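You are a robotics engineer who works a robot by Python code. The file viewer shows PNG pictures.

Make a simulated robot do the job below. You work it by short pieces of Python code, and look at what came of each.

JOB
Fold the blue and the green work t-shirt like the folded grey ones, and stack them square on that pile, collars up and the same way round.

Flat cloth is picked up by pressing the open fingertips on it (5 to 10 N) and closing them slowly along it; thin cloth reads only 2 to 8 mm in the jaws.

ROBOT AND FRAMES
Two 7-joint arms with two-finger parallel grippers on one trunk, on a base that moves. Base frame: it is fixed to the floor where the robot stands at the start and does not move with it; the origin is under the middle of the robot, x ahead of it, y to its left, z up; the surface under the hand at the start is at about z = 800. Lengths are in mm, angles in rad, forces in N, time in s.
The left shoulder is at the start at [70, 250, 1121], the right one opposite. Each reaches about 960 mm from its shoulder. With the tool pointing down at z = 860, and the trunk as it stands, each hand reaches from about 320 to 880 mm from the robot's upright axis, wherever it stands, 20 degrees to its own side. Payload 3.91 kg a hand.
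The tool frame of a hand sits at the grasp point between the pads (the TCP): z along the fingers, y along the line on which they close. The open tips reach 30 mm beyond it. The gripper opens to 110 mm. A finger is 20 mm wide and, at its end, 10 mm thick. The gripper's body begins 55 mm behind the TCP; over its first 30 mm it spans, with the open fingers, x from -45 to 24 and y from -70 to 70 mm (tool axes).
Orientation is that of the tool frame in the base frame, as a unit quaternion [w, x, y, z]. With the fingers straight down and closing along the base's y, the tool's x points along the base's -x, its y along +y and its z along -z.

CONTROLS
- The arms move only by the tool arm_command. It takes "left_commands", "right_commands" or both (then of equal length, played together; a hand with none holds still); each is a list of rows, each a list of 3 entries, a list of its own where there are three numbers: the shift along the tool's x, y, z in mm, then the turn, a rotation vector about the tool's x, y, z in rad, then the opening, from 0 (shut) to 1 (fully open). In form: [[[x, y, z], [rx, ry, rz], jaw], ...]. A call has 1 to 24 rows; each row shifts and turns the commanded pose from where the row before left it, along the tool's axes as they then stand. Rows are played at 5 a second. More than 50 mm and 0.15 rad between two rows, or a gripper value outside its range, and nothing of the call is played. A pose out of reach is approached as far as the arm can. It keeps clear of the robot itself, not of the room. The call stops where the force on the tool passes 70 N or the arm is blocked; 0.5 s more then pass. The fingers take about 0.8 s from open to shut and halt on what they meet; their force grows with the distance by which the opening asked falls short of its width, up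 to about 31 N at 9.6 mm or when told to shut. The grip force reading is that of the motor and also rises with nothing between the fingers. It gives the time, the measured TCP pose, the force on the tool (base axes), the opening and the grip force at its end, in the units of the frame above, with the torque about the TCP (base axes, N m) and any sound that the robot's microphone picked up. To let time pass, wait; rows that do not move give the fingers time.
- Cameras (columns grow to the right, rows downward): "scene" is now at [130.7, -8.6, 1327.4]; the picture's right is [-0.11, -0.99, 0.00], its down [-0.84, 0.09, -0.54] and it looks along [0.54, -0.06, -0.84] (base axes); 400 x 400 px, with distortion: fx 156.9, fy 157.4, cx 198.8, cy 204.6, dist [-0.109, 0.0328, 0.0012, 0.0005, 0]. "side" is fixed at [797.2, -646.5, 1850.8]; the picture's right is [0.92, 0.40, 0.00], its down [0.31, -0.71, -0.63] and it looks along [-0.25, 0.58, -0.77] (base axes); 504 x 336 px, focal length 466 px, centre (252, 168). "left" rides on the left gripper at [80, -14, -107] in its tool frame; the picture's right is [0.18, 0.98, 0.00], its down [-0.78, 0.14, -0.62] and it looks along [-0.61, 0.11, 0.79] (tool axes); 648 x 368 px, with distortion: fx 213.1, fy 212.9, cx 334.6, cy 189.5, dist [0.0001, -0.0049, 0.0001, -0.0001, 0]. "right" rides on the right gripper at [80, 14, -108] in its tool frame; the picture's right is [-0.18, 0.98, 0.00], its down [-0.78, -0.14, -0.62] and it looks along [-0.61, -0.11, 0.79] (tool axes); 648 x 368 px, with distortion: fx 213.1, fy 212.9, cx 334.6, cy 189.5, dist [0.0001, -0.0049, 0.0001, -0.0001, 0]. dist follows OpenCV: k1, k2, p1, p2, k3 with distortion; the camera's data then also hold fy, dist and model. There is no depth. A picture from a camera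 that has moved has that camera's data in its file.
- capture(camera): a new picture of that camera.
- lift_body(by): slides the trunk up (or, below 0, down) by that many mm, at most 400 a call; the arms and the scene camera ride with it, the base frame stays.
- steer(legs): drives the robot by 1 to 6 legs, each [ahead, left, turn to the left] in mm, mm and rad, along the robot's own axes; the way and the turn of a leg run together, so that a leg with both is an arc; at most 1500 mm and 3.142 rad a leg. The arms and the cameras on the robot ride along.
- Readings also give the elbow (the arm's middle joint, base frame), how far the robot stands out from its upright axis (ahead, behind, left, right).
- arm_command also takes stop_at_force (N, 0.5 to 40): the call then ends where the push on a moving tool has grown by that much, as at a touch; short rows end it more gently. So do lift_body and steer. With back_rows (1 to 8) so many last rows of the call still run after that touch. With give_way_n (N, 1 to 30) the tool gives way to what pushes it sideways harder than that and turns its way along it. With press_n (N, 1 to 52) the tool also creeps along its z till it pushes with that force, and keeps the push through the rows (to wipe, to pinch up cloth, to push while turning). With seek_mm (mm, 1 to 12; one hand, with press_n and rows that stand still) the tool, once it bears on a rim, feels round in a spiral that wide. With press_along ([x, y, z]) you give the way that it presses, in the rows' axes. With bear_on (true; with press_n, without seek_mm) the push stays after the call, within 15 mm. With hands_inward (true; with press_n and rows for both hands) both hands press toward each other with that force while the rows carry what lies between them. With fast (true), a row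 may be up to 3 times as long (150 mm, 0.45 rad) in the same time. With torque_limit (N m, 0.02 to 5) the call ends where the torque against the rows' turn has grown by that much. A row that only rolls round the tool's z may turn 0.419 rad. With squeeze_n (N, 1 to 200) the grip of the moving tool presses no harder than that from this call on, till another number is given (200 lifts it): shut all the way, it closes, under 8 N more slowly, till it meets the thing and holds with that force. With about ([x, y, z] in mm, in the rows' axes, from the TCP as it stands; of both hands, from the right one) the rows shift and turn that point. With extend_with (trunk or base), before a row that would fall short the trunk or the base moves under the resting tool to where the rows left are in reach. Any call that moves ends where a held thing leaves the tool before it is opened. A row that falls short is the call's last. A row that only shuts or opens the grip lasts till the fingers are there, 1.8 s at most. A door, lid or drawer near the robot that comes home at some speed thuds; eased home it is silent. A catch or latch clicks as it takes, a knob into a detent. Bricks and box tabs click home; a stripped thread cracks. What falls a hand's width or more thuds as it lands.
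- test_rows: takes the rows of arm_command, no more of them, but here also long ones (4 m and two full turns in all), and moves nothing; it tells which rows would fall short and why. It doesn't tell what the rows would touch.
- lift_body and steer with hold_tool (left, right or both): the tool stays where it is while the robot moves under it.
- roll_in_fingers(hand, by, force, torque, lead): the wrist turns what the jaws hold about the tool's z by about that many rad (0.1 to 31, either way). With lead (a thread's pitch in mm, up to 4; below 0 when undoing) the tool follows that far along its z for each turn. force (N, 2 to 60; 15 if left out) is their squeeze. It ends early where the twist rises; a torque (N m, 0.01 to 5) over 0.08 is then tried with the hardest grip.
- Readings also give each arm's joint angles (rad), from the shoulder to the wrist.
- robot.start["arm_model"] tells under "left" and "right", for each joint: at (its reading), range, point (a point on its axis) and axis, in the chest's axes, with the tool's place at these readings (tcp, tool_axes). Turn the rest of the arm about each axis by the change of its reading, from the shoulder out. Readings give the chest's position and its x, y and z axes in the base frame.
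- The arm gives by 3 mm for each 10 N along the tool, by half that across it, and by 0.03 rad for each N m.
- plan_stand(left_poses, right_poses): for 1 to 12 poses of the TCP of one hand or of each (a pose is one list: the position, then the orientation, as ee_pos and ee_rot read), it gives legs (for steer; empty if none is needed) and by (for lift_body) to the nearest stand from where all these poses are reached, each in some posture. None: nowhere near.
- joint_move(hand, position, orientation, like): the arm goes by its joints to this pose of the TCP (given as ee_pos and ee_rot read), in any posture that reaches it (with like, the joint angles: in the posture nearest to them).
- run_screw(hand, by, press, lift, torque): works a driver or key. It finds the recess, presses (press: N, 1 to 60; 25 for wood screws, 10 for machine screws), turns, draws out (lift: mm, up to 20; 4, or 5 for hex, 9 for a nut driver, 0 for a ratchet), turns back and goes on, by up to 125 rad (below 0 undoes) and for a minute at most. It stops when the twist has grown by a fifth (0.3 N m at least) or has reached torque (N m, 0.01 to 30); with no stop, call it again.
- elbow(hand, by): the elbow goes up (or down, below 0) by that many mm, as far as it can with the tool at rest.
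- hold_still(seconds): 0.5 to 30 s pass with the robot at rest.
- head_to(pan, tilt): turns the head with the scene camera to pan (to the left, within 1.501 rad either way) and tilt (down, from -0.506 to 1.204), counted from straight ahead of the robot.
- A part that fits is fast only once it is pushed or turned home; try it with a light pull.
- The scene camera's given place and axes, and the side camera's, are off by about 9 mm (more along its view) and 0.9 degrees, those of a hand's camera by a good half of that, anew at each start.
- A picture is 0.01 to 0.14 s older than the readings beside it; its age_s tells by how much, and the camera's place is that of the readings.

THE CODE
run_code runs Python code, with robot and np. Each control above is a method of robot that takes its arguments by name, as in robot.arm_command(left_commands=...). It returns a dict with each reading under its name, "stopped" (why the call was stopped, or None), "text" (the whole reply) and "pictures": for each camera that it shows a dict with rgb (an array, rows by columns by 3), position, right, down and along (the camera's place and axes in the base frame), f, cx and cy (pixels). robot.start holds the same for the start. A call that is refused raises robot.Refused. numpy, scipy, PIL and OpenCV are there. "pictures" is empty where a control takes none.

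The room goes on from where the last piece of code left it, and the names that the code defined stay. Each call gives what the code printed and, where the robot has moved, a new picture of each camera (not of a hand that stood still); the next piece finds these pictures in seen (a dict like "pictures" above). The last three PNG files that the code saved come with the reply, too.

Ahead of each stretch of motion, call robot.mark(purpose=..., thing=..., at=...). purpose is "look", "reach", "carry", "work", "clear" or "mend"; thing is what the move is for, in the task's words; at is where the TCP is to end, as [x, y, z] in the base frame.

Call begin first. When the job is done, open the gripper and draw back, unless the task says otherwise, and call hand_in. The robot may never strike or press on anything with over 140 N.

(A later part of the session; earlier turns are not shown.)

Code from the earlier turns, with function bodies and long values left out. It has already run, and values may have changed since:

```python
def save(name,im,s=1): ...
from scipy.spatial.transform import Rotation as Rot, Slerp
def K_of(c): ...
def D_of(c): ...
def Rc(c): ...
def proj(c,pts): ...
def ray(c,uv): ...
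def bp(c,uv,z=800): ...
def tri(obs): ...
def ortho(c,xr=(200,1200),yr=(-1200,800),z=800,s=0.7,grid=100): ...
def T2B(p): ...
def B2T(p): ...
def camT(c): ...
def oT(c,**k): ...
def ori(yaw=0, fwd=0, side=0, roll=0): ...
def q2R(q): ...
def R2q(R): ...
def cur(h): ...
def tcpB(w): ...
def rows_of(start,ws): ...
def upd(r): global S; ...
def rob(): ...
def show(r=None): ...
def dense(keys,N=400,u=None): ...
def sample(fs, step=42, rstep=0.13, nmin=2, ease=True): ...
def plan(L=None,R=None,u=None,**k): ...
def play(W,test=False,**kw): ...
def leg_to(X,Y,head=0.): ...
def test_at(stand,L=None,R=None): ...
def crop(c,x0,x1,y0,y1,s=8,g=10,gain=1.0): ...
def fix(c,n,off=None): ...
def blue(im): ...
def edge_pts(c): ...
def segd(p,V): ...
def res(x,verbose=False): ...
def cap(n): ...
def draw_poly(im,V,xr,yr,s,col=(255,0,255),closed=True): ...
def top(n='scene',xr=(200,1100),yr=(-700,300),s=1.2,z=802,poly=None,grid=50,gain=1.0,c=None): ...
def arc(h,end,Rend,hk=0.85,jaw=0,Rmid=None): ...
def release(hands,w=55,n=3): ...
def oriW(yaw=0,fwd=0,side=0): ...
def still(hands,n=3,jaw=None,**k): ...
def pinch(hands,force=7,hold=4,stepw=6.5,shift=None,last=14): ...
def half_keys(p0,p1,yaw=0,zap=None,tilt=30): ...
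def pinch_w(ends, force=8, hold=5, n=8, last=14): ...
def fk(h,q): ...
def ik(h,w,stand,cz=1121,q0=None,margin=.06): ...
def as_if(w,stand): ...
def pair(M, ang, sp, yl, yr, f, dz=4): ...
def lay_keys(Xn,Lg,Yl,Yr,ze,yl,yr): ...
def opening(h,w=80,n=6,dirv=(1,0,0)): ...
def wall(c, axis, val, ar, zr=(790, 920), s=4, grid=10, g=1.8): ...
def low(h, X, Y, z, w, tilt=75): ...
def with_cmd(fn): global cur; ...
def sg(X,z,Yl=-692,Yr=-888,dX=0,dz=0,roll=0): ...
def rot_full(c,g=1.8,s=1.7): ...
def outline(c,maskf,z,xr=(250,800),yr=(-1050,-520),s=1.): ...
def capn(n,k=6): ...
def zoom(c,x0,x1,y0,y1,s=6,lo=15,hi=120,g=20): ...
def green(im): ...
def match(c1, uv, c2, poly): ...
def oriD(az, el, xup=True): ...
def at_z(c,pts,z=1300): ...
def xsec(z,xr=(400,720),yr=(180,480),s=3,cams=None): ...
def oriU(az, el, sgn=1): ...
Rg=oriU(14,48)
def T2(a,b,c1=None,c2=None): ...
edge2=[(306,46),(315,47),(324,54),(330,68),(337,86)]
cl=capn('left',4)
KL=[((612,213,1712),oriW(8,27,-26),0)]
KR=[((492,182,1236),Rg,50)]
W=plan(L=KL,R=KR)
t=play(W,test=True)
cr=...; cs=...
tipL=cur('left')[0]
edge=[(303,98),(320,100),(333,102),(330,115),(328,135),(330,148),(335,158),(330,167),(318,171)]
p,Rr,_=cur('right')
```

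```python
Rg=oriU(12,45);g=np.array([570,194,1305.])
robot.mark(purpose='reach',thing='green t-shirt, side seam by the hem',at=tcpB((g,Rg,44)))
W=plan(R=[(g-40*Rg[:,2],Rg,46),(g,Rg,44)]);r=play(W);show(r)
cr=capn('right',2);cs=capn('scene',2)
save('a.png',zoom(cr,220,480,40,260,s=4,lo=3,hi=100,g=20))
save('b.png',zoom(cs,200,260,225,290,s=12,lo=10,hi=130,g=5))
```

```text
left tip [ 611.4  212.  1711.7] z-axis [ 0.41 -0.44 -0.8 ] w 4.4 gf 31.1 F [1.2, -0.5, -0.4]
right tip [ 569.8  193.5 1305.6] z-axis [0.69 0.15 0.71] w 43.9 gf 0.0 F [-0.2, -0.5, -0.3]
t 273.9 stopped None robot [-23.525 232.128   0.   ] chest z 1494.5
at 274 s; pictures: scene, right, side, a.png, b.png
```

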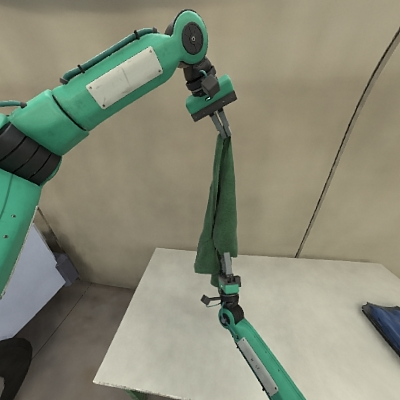

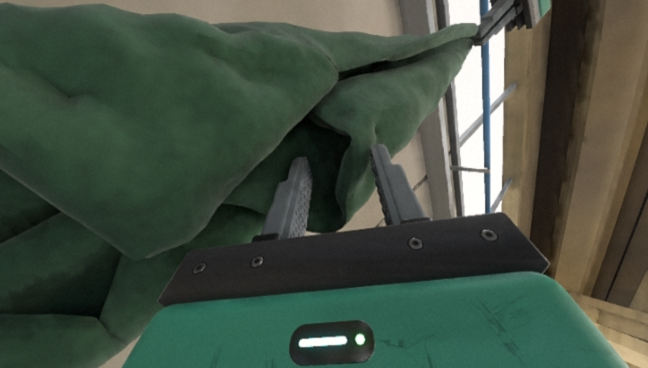

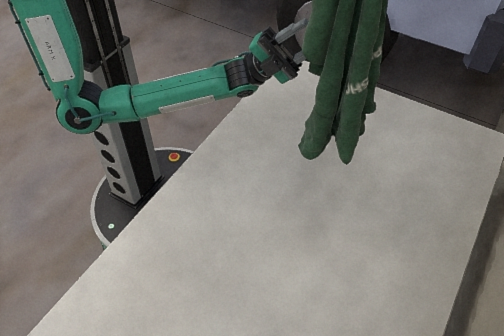

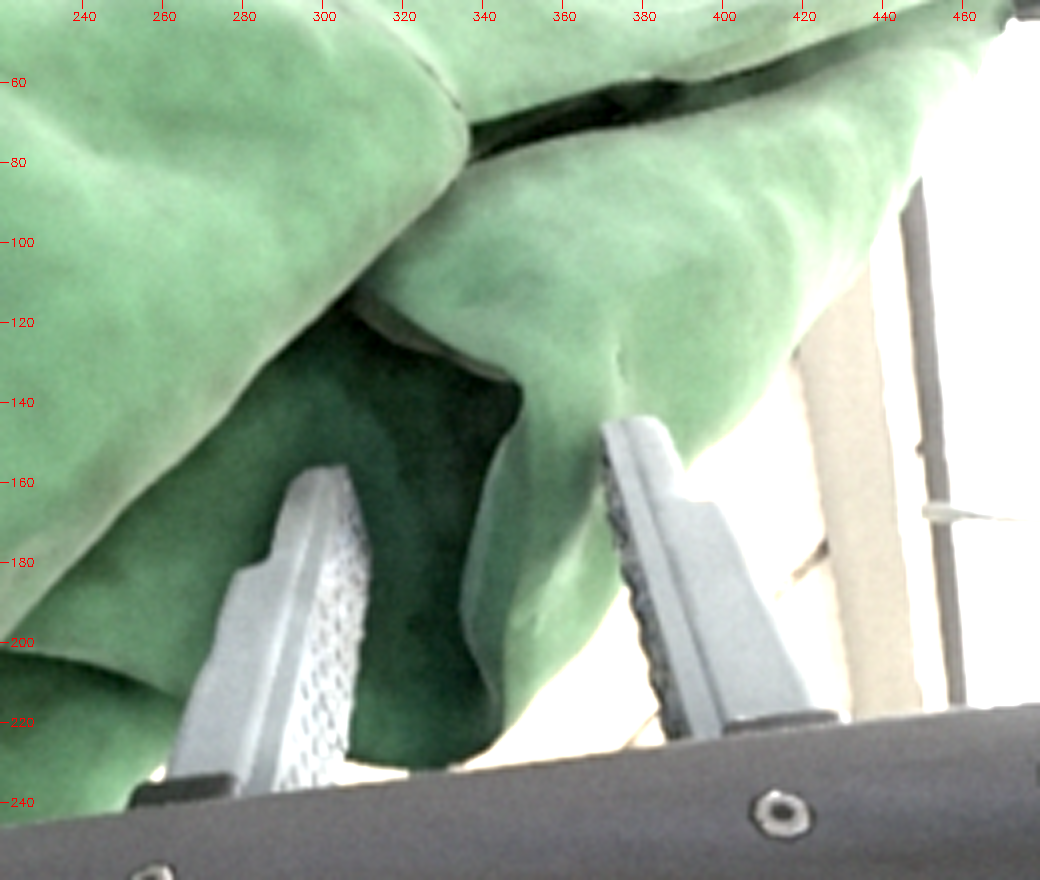

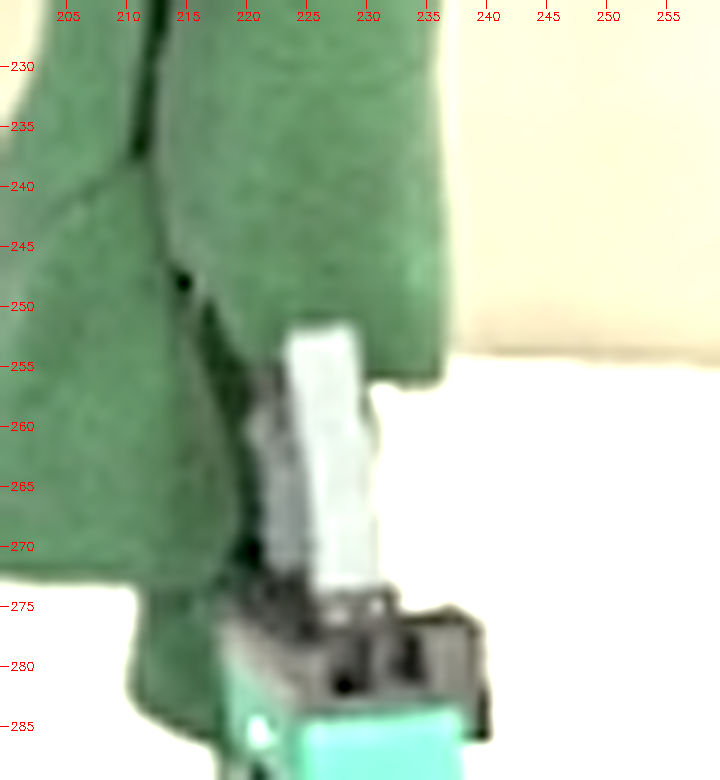

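```python
p,Rr,_=cur('right')
W={'right':[(p+np.array([1,0,3.]),Rr,32),(p+np.array([1.5,0,5.]),Rr,18),(p+np.array([1.5,0,6.]),Rr,0),(p+np.array([1.5,0,6.]),Rr,0),(p+np.array([1.5,0,6.]),Rr,0)]}
r=play(W);show(r)
cr=capn('right',2);save('a.png',zoom(cr,220,480,40,260,s=4,lo=3,hi=100,g=20))
```

```text
left tip [ 611.8  212.2 1711.4] z-axis [ 0.41 -0.44 -0.8 ] w 4.4 gf 31.4 F [1.3, -0.4, -0.5]
right tip [ 571.6  193.4 1310.9] z-axis [0.7  0.14 0.7 ] w 2.6 gf 21.7 F [-0.1, -0.7, -0.3]
t 276.4 stopped None robot [-23.525 232.128   0.   ] chest z 1494.5
at 277 s; pictures: scene, right, side, a.png
```

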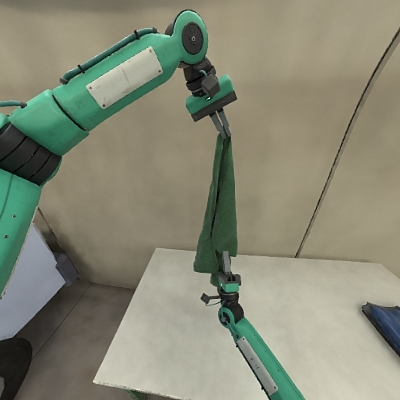

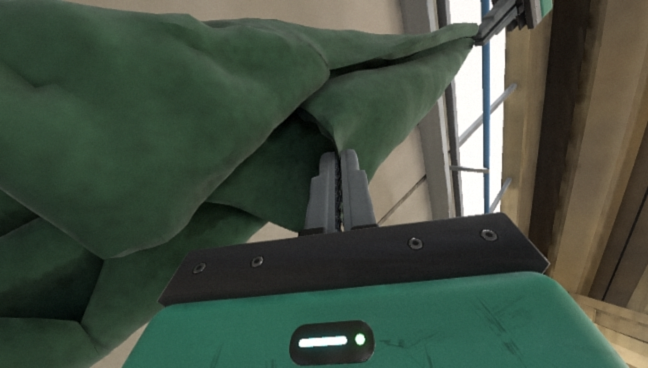

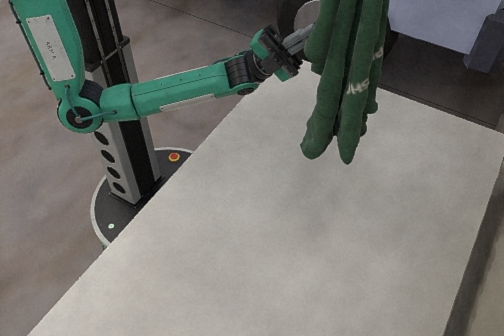

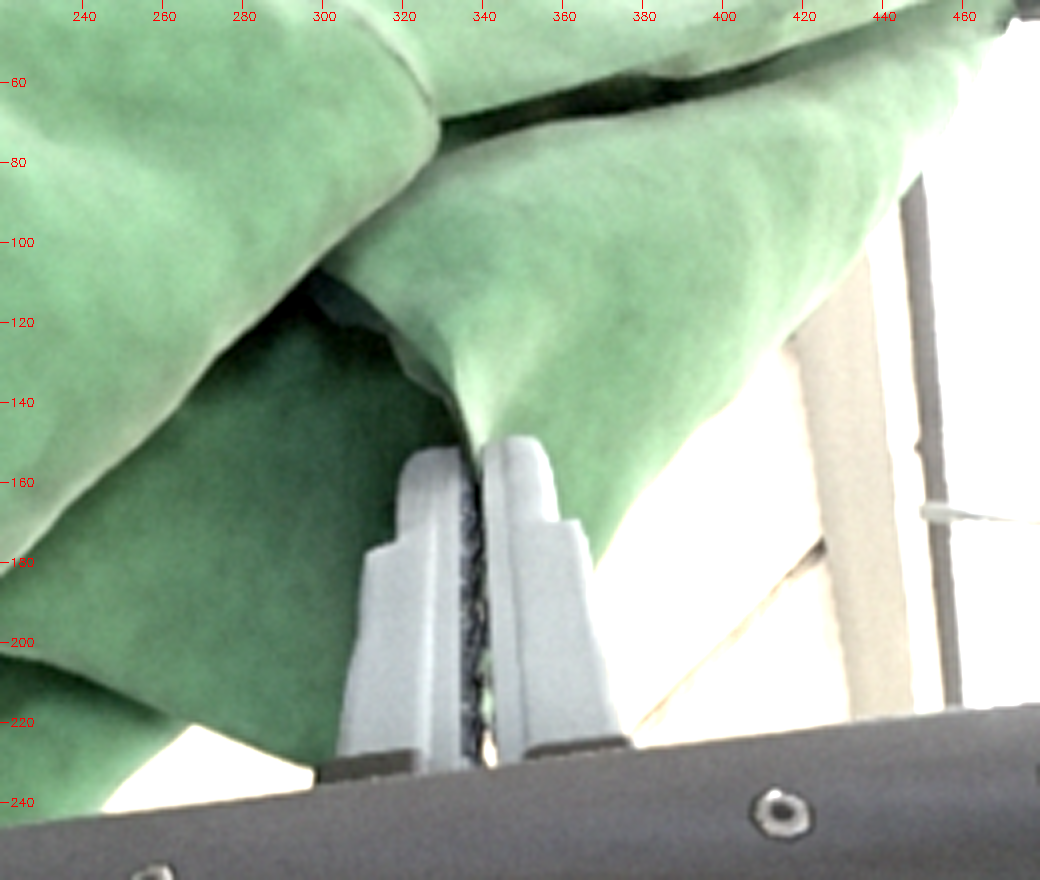

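```python
Re=oriD(75,5);sl=Slerp([0,1],Rot.from_matrix([cur('right')[1],Re]))
KR=[((555,120,1335),sl(.33).as_matrix(),0),((570,60,1420),sl(.7).as_matrix(),0),((600,42,1520),Re,0)]
KL=[((608,270,1700),oriW(-5,25,-26),0),((604,350,1675),oriW(-20,22,-26),0),((600,425,1640),oriW(-35,20,-26),0)]
W=plan(L=KL,R=KR);t=play(W,test=True)
print([round(float(np.linalg.norm(a[0]-b[0]))) for a,b in zip(W['left'],W['right'])])
robot.mark(purpose='work',thing='green t-shirt',at=tcpB(KR[-1]))
if 'short' not in t['text']:
    r=play(W);show(r)
    cs=capn('scene',4)
    save('a.png',zoom(cs,110,310,120,320,s=5,lo=10,hi=130,g=20))
```

```text
19 rows: every row is in reach
[403, 402, 401, 400, 399, 399, 399, 398, 396, 394, 392, 391, 391, 391, 391, 393, 396, 400, 401]
left tip [ 599.5  425.4 1640.8] z-axis [ 0.31 -0.44 -0.85] w 4.4 gf 31.0 F [1.3, -1.0, -0.1]
right tip [ 600.3   41.6 1520. ] z-axis [ 0.26  0.96 -0.09] w 2.6 gf 22.3 F [-0.5, -0.3, -0.5]
t 281.0 stopped None robot [-2.35250e+01  2.32128e+02 -2.00000e-03] chest z 1494.8
at 281 s; pictures: scene, right, left, side, a.png
```

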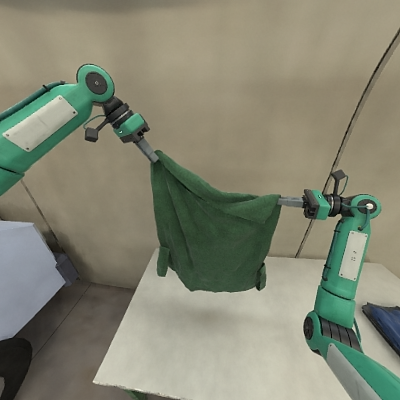

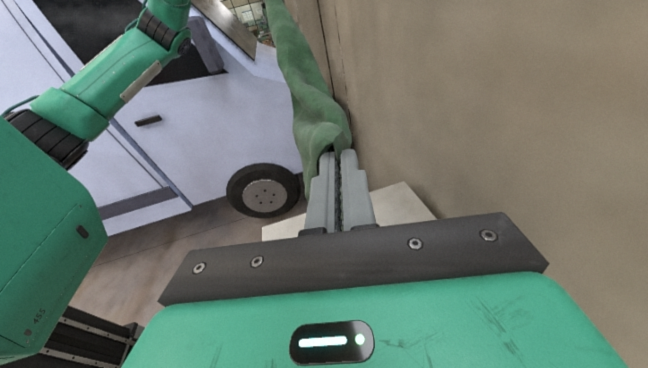

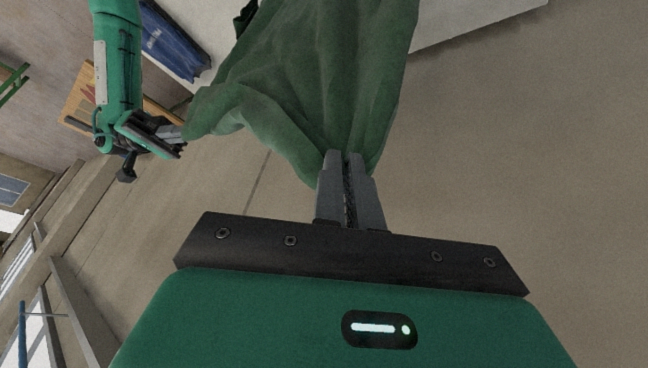

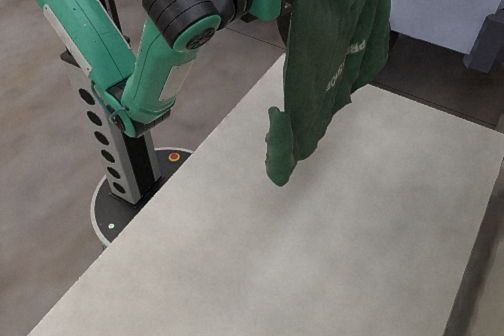

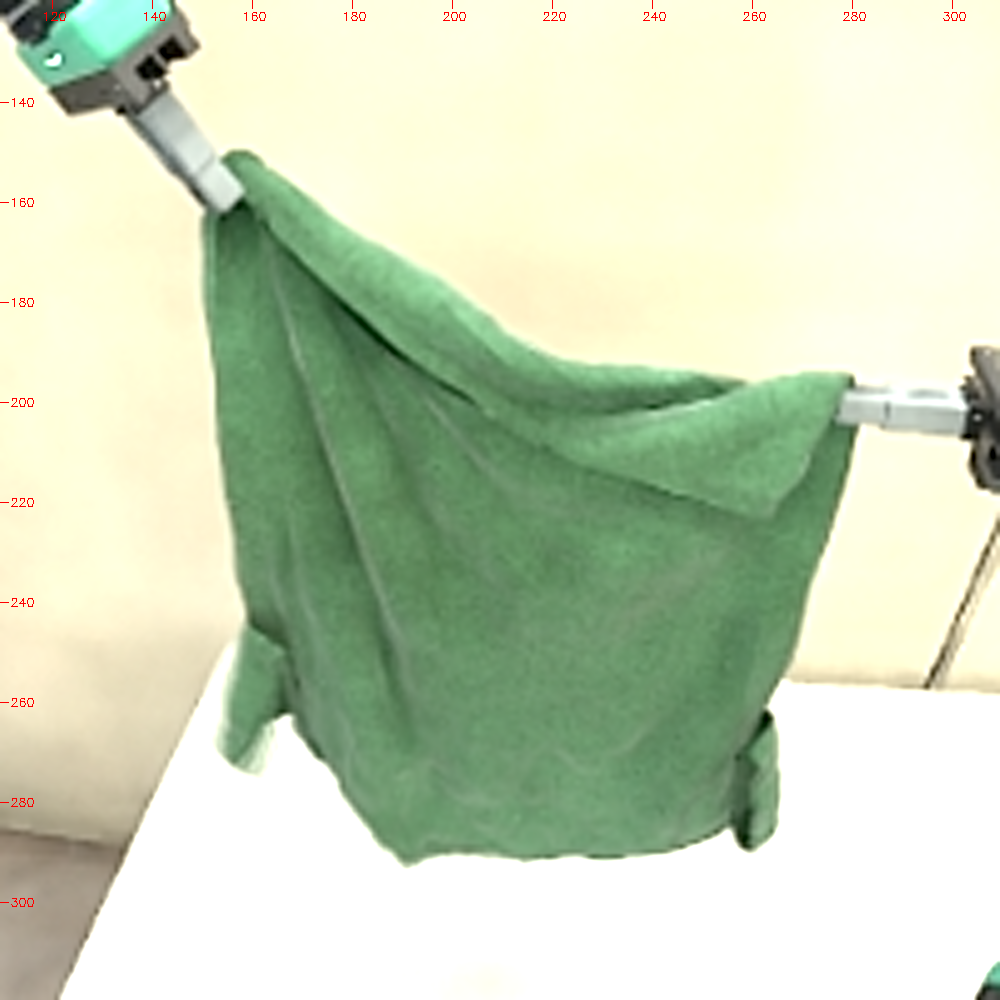

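```python
cs=capn('scene',6);cd=capn('side',4)
save('a.png',wall(cs,'X',595,(560,-100),zr=(900,1720),s=1.4,grid=50,g=1.7))
save('b.png',zoom(cd,250,400,0,200,s=5,lo=10,hi=130))
cl=capn('left',4);save('c.png',zoom(cl,160,440,0,220,s=4,lo=5,hi=120))
```

```text
at 284 s; pictures: a.png, b.png, c.png
```

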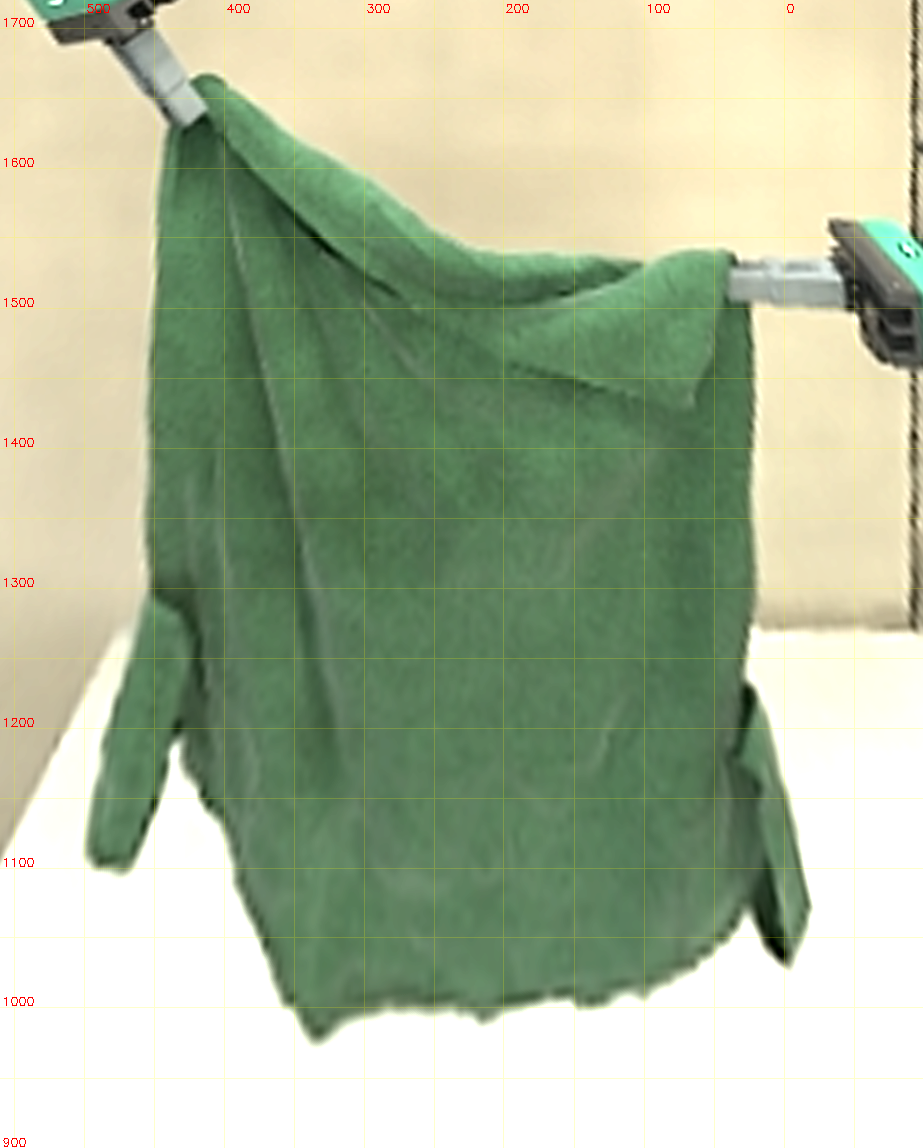

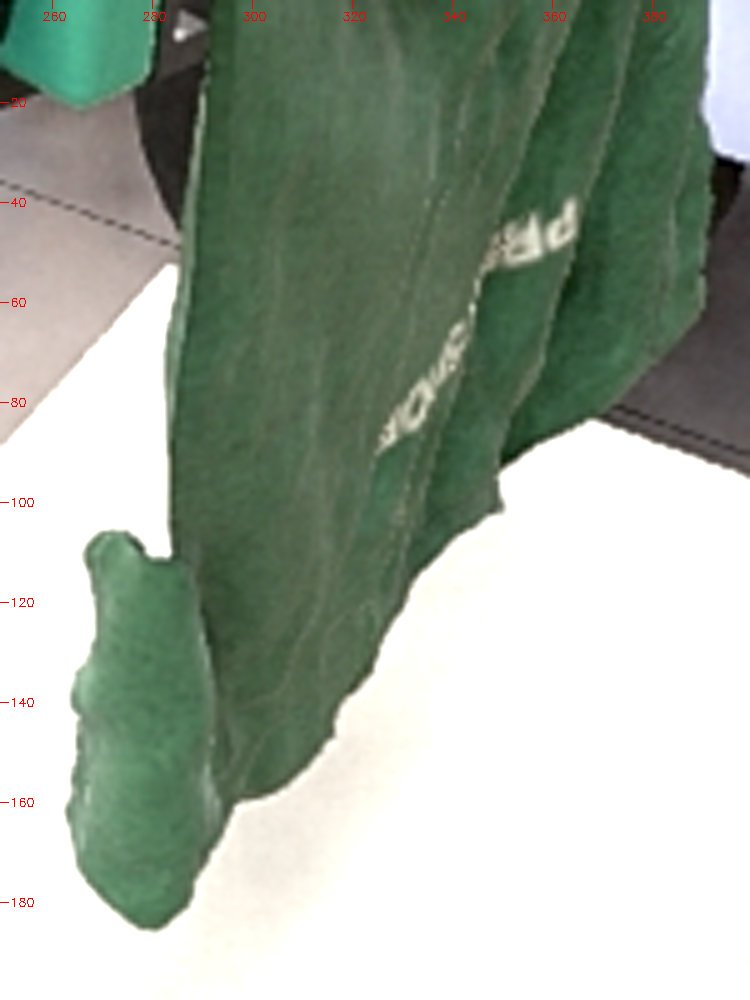

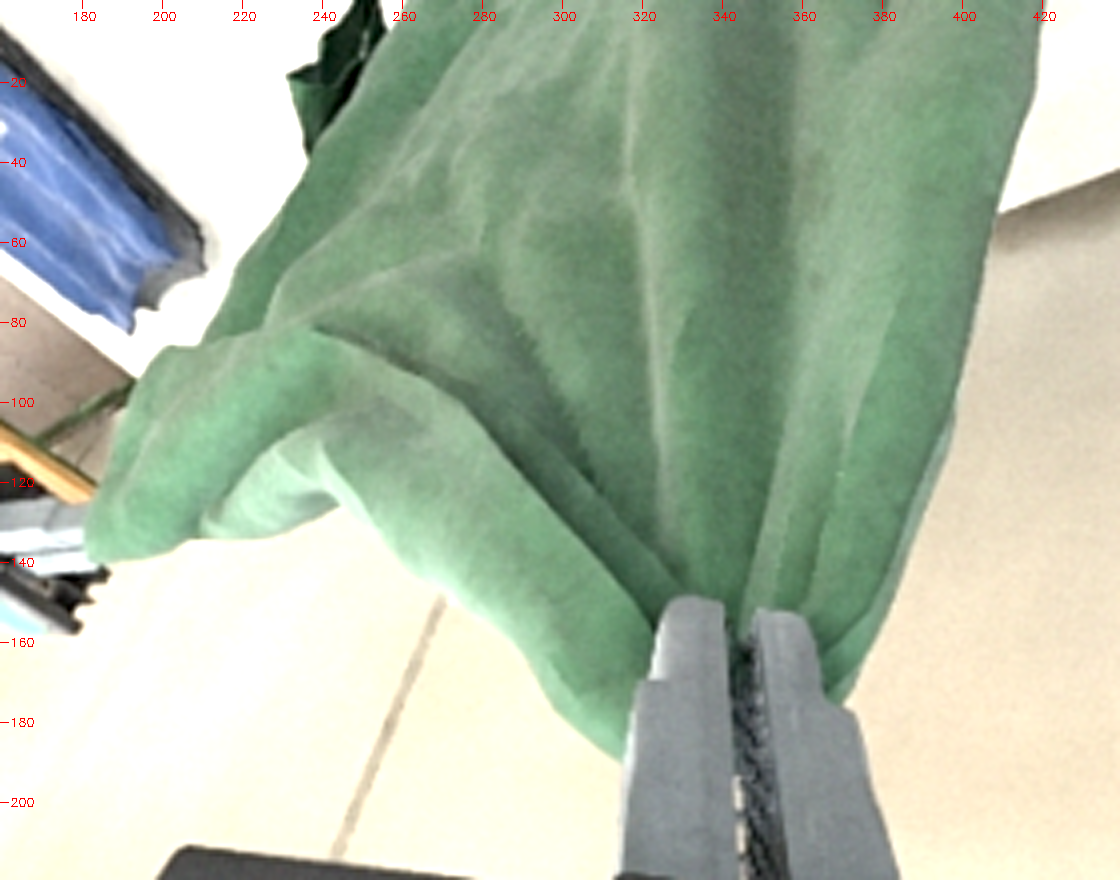

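```python
hd=np.radians(-35)
def LR(Y,h,off,fl,sl_,fr,sr,Xn=395,Xf=823):
    # h: height of the left tip; off=(dY,dz) of the right tip
    return ((Xf,Y,h),oriW(-125,fl,sl_),0),((Xn,Y+off[0],h+off[1]),oriW(-180,fr,sr),0)
A0=LR(300,1450,(0,-60),30,-15,28,0)
A1=LR(-40,1150,(25,-54),30,-15,38,8)
A2=LR(-380,822,(58,4),28,-5,48,22)
for cz in (1300,):
  for nm,A,st in (('A0',A0,(-10,400,hd)),('A1',A1,(-10,400,hd)),('A1b',A1,(40,40,hd)),('A2',A2,(40,40,hd))):
    for h,w in zip(('left','right'),A):
        q,e1,e2=ik(h,w,st,cz=cz)
        sh=np.array([st[0],st[1],cz])+Rot.from_euler('z',st[2]).apply([70,250 if h=='left' else -250,0])
        wr=np.array(w[0])-220*w[1][:,2]
        print(nm,h,np.round(q,2),e1,e2,'wrist-shoulder',round(np.linalg.norm(wr-sh)),'wrist rel',np.round(Rot.from_euler('z',-st[2]).apply(wr-[st[0],st[1],cz])))
test_at((-10,400,hd,1450),L=[(np.array(A0[0][0])+[0,0,150],A0[0][1],0)],R=[(np.array(A0[1][0])+[0,0,150],A0[1][1],0)])
test_at((-10,400,hd,1300),L=[A0[0],A1[0]],R=[A0[1],A1[1]])
test_at((40,40,hd,1300),L=[A1[0],A2[0]],R=[A1[1],A2[1]]);
```

```text
A0 left [ 2.1   0.78 -1.54  1.21  1.48 -1.58 -1.23] 0.0 0.0 wrist-shoulder 657 wrist rel [620. 382. 334.]
A0 right [ 1.81 -0.08 -0.96  1.84 -1.66  1.95  1.26] 0.0 0.0 wrist-shoulder 502 wrist rel [305.  91. 284.]
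A1 left [ 1.65  0.   -1.74  0.43  1.44 -1.08 -1.14] 0.0 0.0 wrist-shoulder 760 wrist rel [815. 103.  34.]
A1 right [ 0.53  0.2  -0.24  2.12 -2.44  1.88  0.02] 0.0 0.0 wrist-shoulder 411 wrist rel [ 477. -210.  -32.]
A1b left [ 1.73  1.08 -1.69  1.79  1.2  -1.2  -0.84] 0.0 0.0 wrist-shoulder 513 wrist rel [568. 369.  34.]
A1b right [ 0.83 -0.07 -1.29  2.32 -2.71  1.95  1.09] 0.0 0.0 wrist-shoulder 347 wrist rel [230.  57. -32.]
A2 left [ 1.2  -0.19 -1.88  0.1   1.32 -0.79 -1.04] 15.4 3.6 wrist-shoulder 794 wrist rel [ 787.   62. -284.]
A2 right [-0.08  0.1  -0.08  1.88 -2.29  1.28 -0.7 ] 0.0 0.0 wrist-shoulder 487 wrist rel [ 422. -247. -338.]
1 rows: every row is in reach
2 rows: every row is in reach
2 rows: left hand would fall short: row 2 (row 2: the arm is stretched; short by 30.0 mm and 0.017 rad; the last pose is in reach with the trunk moved by -100.0 mm; with extend_with the robot looks for a place from which the rows are in reach)
at 284 s; pictures: scene, side
```

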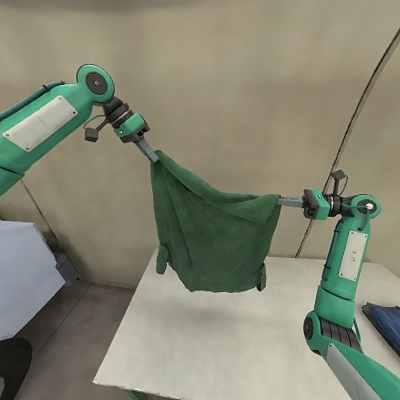

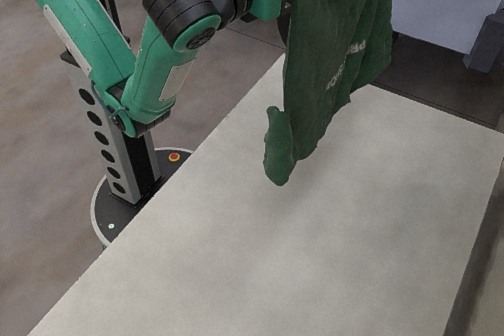

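```python
pl,Rl,_=cur('left');pr,Rr,_=cur('right')
KL=[((600,447,1612),Rl,0)];KR=[((600,10,1548),Rr,0)]
W=plan(L=KL,R=KR)
print([round(float(np.linalg.norm(a[0]-b[0]))) for a,b in zip(W['left'],W['right'])])
r=play(W,stop_at_force=3);show(r)
cs=capn('scene',4)
save('a.png',wall(cs,'X',595,(560,-100),zr=(900,1720),s=1.2,grid=50,g=1.7))
```

```text
[411, 431, 442]
left tip [ 599.9  446.5 1611.8] z-axis [ 0.31 -0.44 -0.85] w 4.4 gf 30.3 F [1.2, -1.4, 0.1]
right tip [ 599.8   11.  1548.2] z-axis [ 0.26  0.96 -0.09] w 2.6 gf 22.2 F [0.4, 0.4, -0.4]
t 286.8 stopped None robot [-23.525 232.128   0.   ] chest z 1494.9
at 287 s; pictures: scene, right, left, side, a.png
```

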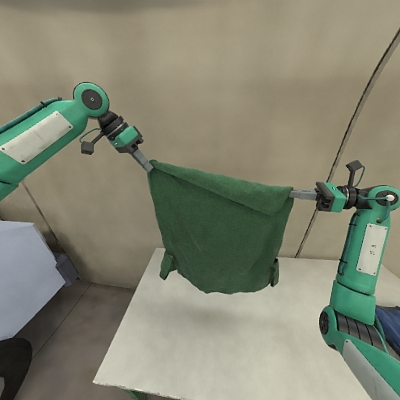

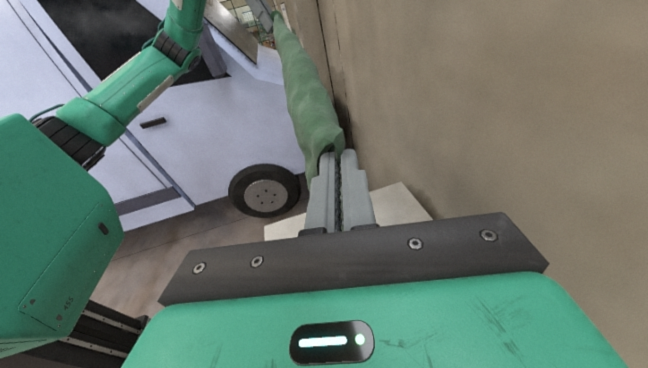

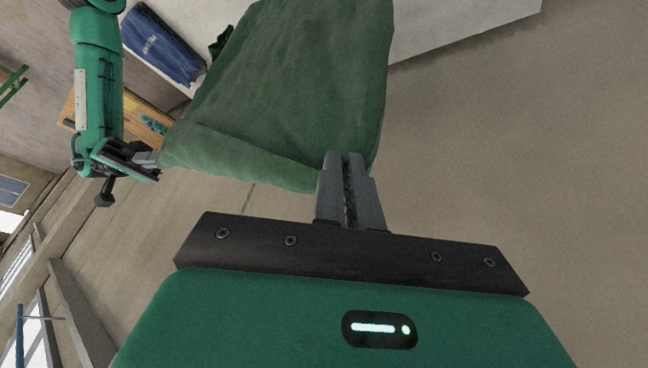

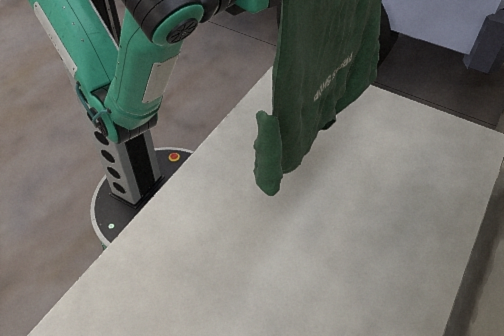

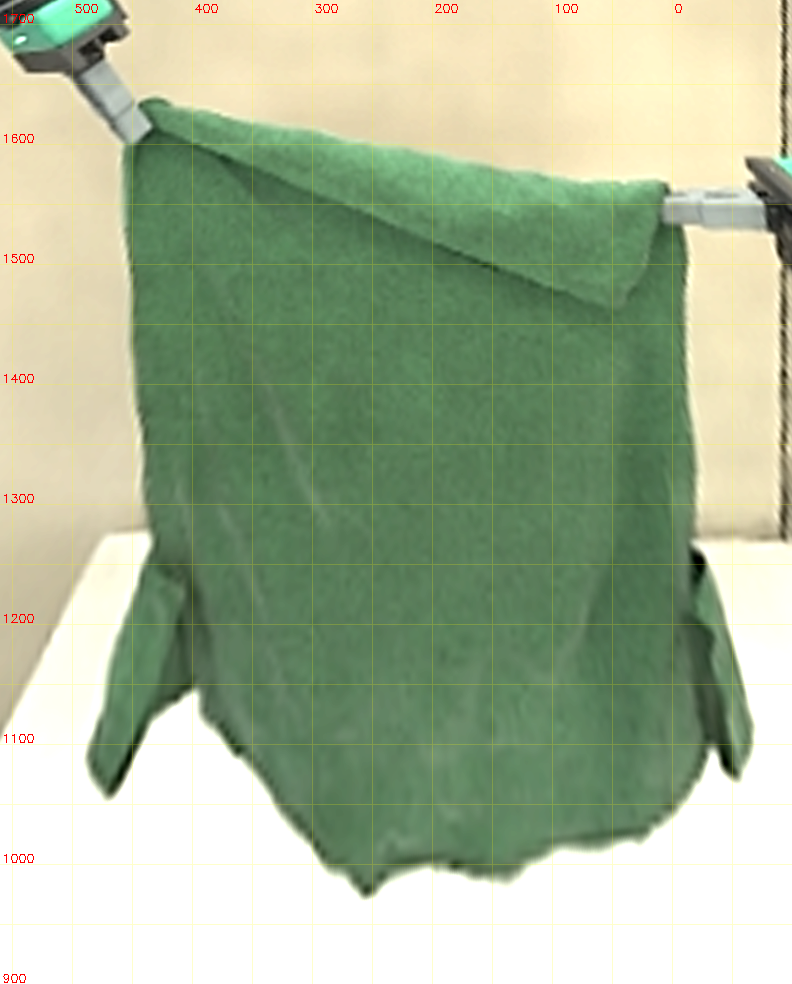

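```python
Xn,Xf=392,827
st0=(-10,400,hd)
A0=LR(300,1608,(0,-62),30,-15,30,0,Xn,Xf)
tl,tr=as_if(A0[0],st0),as_if(A0[1],st0)
def swing(l0,r0,l1,r1):
    m0=(l0[0]+r0[0])/2;m1=(l1[0]+r1[0])/2;d0=l0[0]-r0[0];d1=l1[0]-r1[0]
    a0=np.arctan2(d0[1],d0[0]);a1=a0+(np.arctan2(d1[1],d1[0])-a0+np.pi)%(2*np.pi)-np.pi
    sls=[Slerp([0,1],Rot.from_matrix([a[1],b[1]])) for a,b in((l0,l1),(r0,r1))]
    def mk(i):
        def f(s):
            s=float(np.clip(s,0,1));a=a0+(a1-a0)*s;n=np.linalg.norm(d0[:2])*(1-s)+np.linalg.norm(d1[:2])*s
            d=np.array([n*np.cos(a),n*np.sin(a),d0[2]*(1-s)+d1[2]*s])
            return (m0+(m1-m0)*s+(d/2 if i==0 else -d/2),sls[i](s).as_matrix(),0)
        return f
    return mk(0),mk(1)
fl,fr=swing(cur('left'),cur('right'),tl,tr)
W=plan(L=fl,R=fr);t=play(W,test=True)
print(np.round(tl[0]),np.round(tr[0]))
robot.mark(purpose='work',thing='green t-shirt',at=tcpB(LR(-380,822,(58,4),28,-5,48,22,Xn,Xf)[1]))
if 'short' not in t['text']:
    r=play(W);show(r)
    if not r['stopped']:
        r=upd(robot.steer(legs=[leg_to(*st0)]));show(r)
```

```text
13 rows: every row is in reach
[ 719.  630. 1608.] [ 363.  381. 1546.]
left tip [ 718.3  632.  1609.2] z-axis [ 0.55  0.06 -0.84] w 4.4 gf 31.1 F [0.2, -0.4, -0.3]
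right tip [ 360.1  380.6 1547.5] z-axis [ 0.4   0.29 -0.87] w 2.6 gf 21.5 F [0.8, 0.0, -0.8]
t 291.3 stopped None robot [-23.525 232.128   0.   ] chest z 1494.4
left tip [ 826.9  305.1 1608.7] z-axis [ 0.48 -0.26 -0.84] w 4.4 gf 30.5 F [-0.2, -0.4, -0.6]
right tip [ 389.5  302.9 1547.4] z-axis [ 0.5   0.01 -0.87] w 2.6 gf 22.3 F [0.7, -0.5, -1.1]
t 294.0 stopped None robot [-12.543 399.634  -0.605] chest z 1494.5
at 294 s; pictures: scene, right, left, side
```

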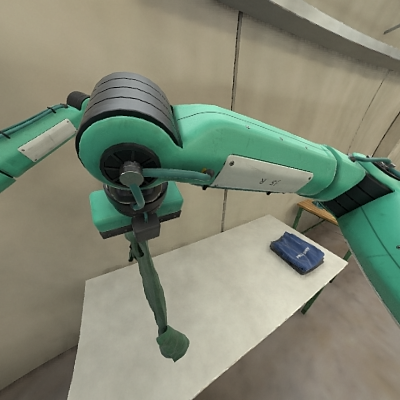

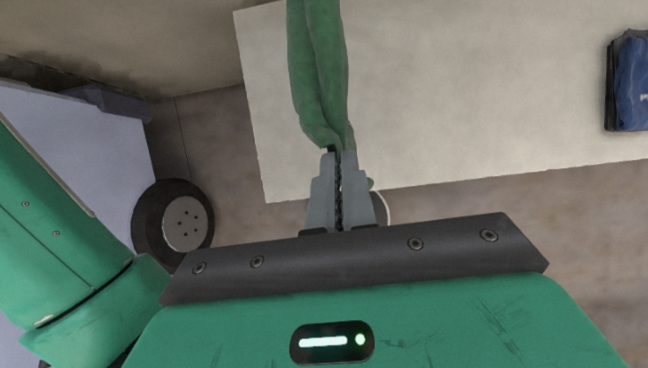

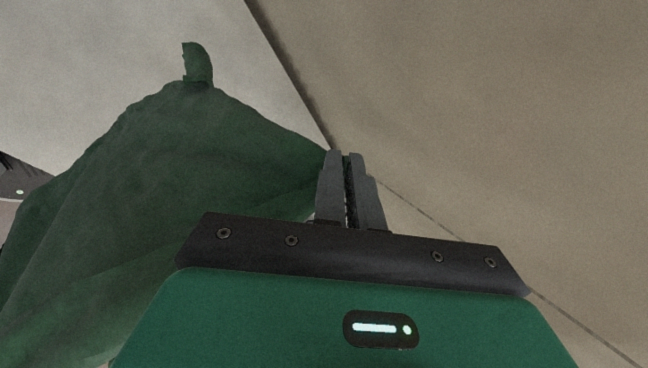

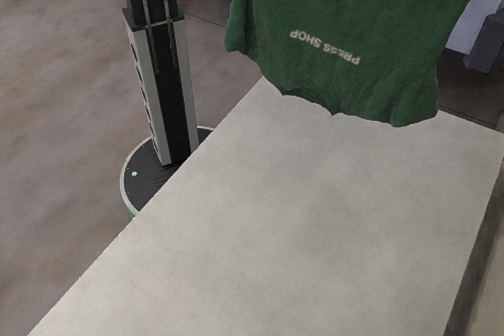

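```python
cd=capn('side',4);cs=capn('scene',4);cl=capn('left',4)
save('a.png',wall(cd,'Y',303,(280,950),zr=(850,1400),s=1.8,grid=50,g=1.7))
save('b.png',zoom(cs,110,220,220,380,s=6,lo=10,hi=130))
save('c.png',zoom(cl,0,340,20,368,s=3,lo=5,hi=90))
```

```text
at 299 s; pictures: a.png, b.png, c.png
```

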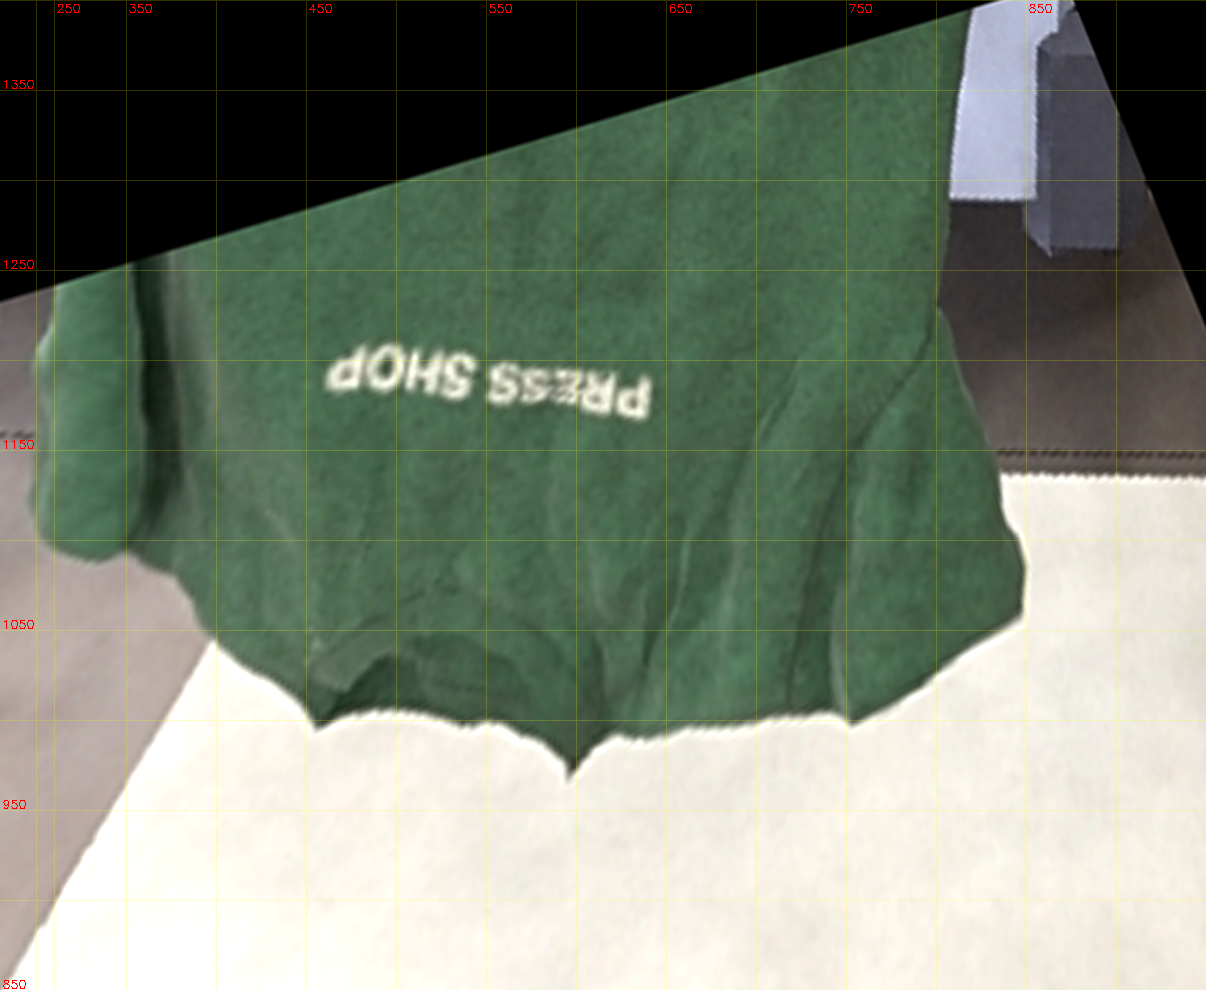

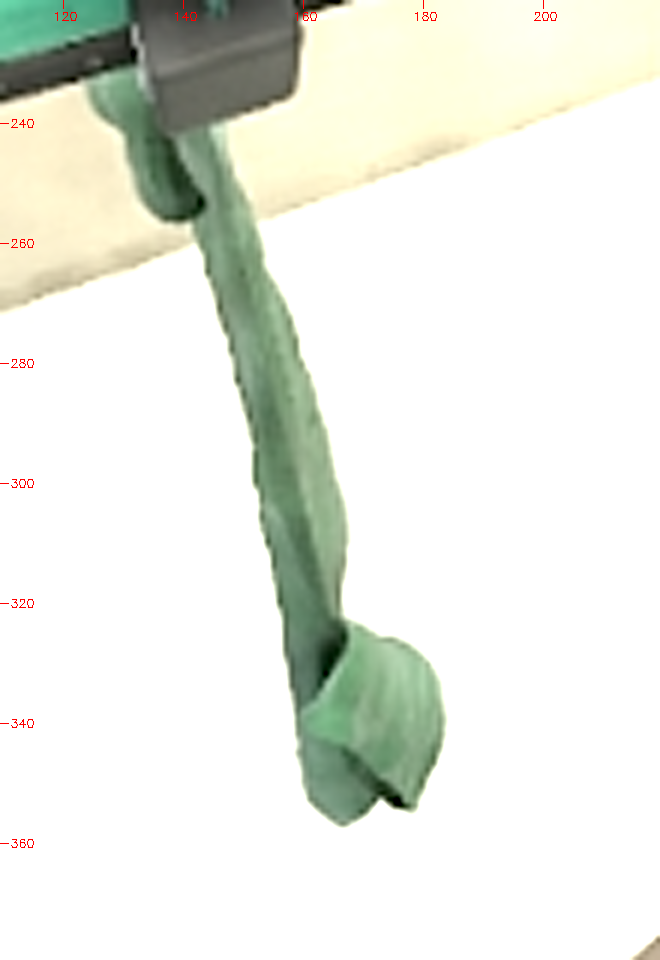

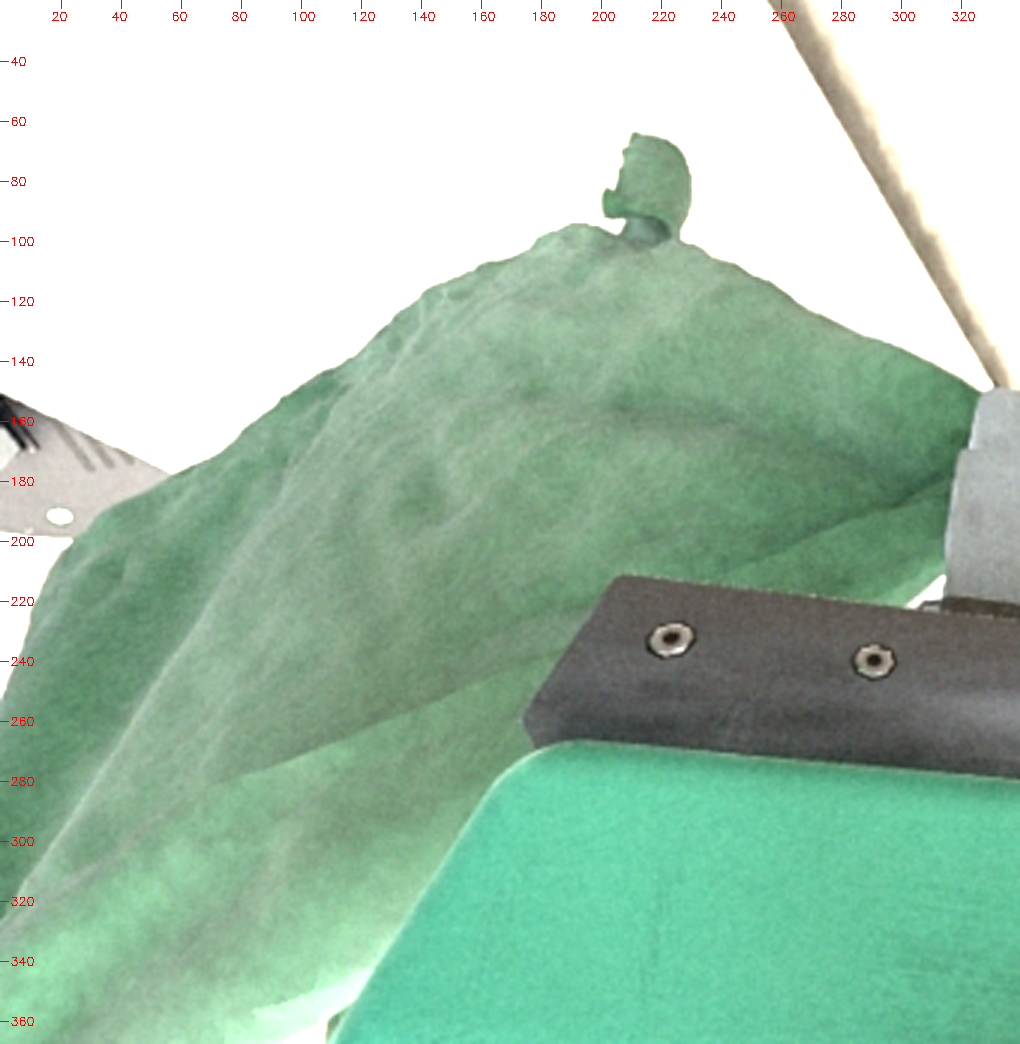

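```python
def LR2(Y,h,ang,fl,sl_,fr,sr,off=110,Xc=611,D=440):
    # ang: slope of the cloth at the hands, from the upright
    a=np.radians(ang);sp=np.sqrt(D**2-off**2)
    return ((Xc+sp/2,Y,h),oriW(-125,fl,sl_),0),((Xc-sp/2,Y+off*np.sin(a),h-off*np.cos(a)),oriW(-180,fr,sr),0)
K=[LR2(200,1392,3,30,-15,32,2,off=98),LR2(85,1285,8,30,-15,35,5),LR2(-20,1175,12,32,-15,38,8)]
st=rob();t=test_at((st[0],st[1],st[2],1345),L=[k[0] for k in K],R=[k[1] for k in K])
if 'short' not in t['text']:
    r=upd(robot.lift_body(by=-150));show(r)
    W=plan(L=[k[0] for k in K],R=[k[1] for k in K]);t=play(W,test=True)
    if 'short' not in t['text']:
        r=play(W);show(r)
        cd=capn('side',2);save('a.png',zoom(cd,150,500,0,250,s=3,lo=10,hi=170))
```

```text
3 rows: every row is in reach
left tip [ 825.8  304.7 1460.2] z-axis [ 0.49 -0.26 -0.83] w 4.4 gf 30.7 F [-0.3, -0.7, -0.3]
right tip [ 388.   301.7 1397.9] z-axis [ 0.5   0.01 -0.87] w 2.6 gf 22.0 F [0.6, -0.7, -0.8]
t 301.0 stopped None robot [-12.443 399.646  -0.605] chest z 1345.1
12 rows: every row is in reach
left tip [ 824.2  -23.3 1174.2] z-axis [ 0.51 -0.26 -0.82] w 4.4 gf 31.2 F [0.0, -0.6, -0.3]
right tip [3.9880e+02 7.0000e-01 1.0667e+03] z-axis [ 0.61  0.14 -0.78] w 2.6 gf 21.8 F [0.1, -0.6, 0.0]
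t 304.6 stopped None robot [-12.543 399.634  -0.607] chest z 1345.3
at 305 s; pictures: scene, right, left, side, a.png
```

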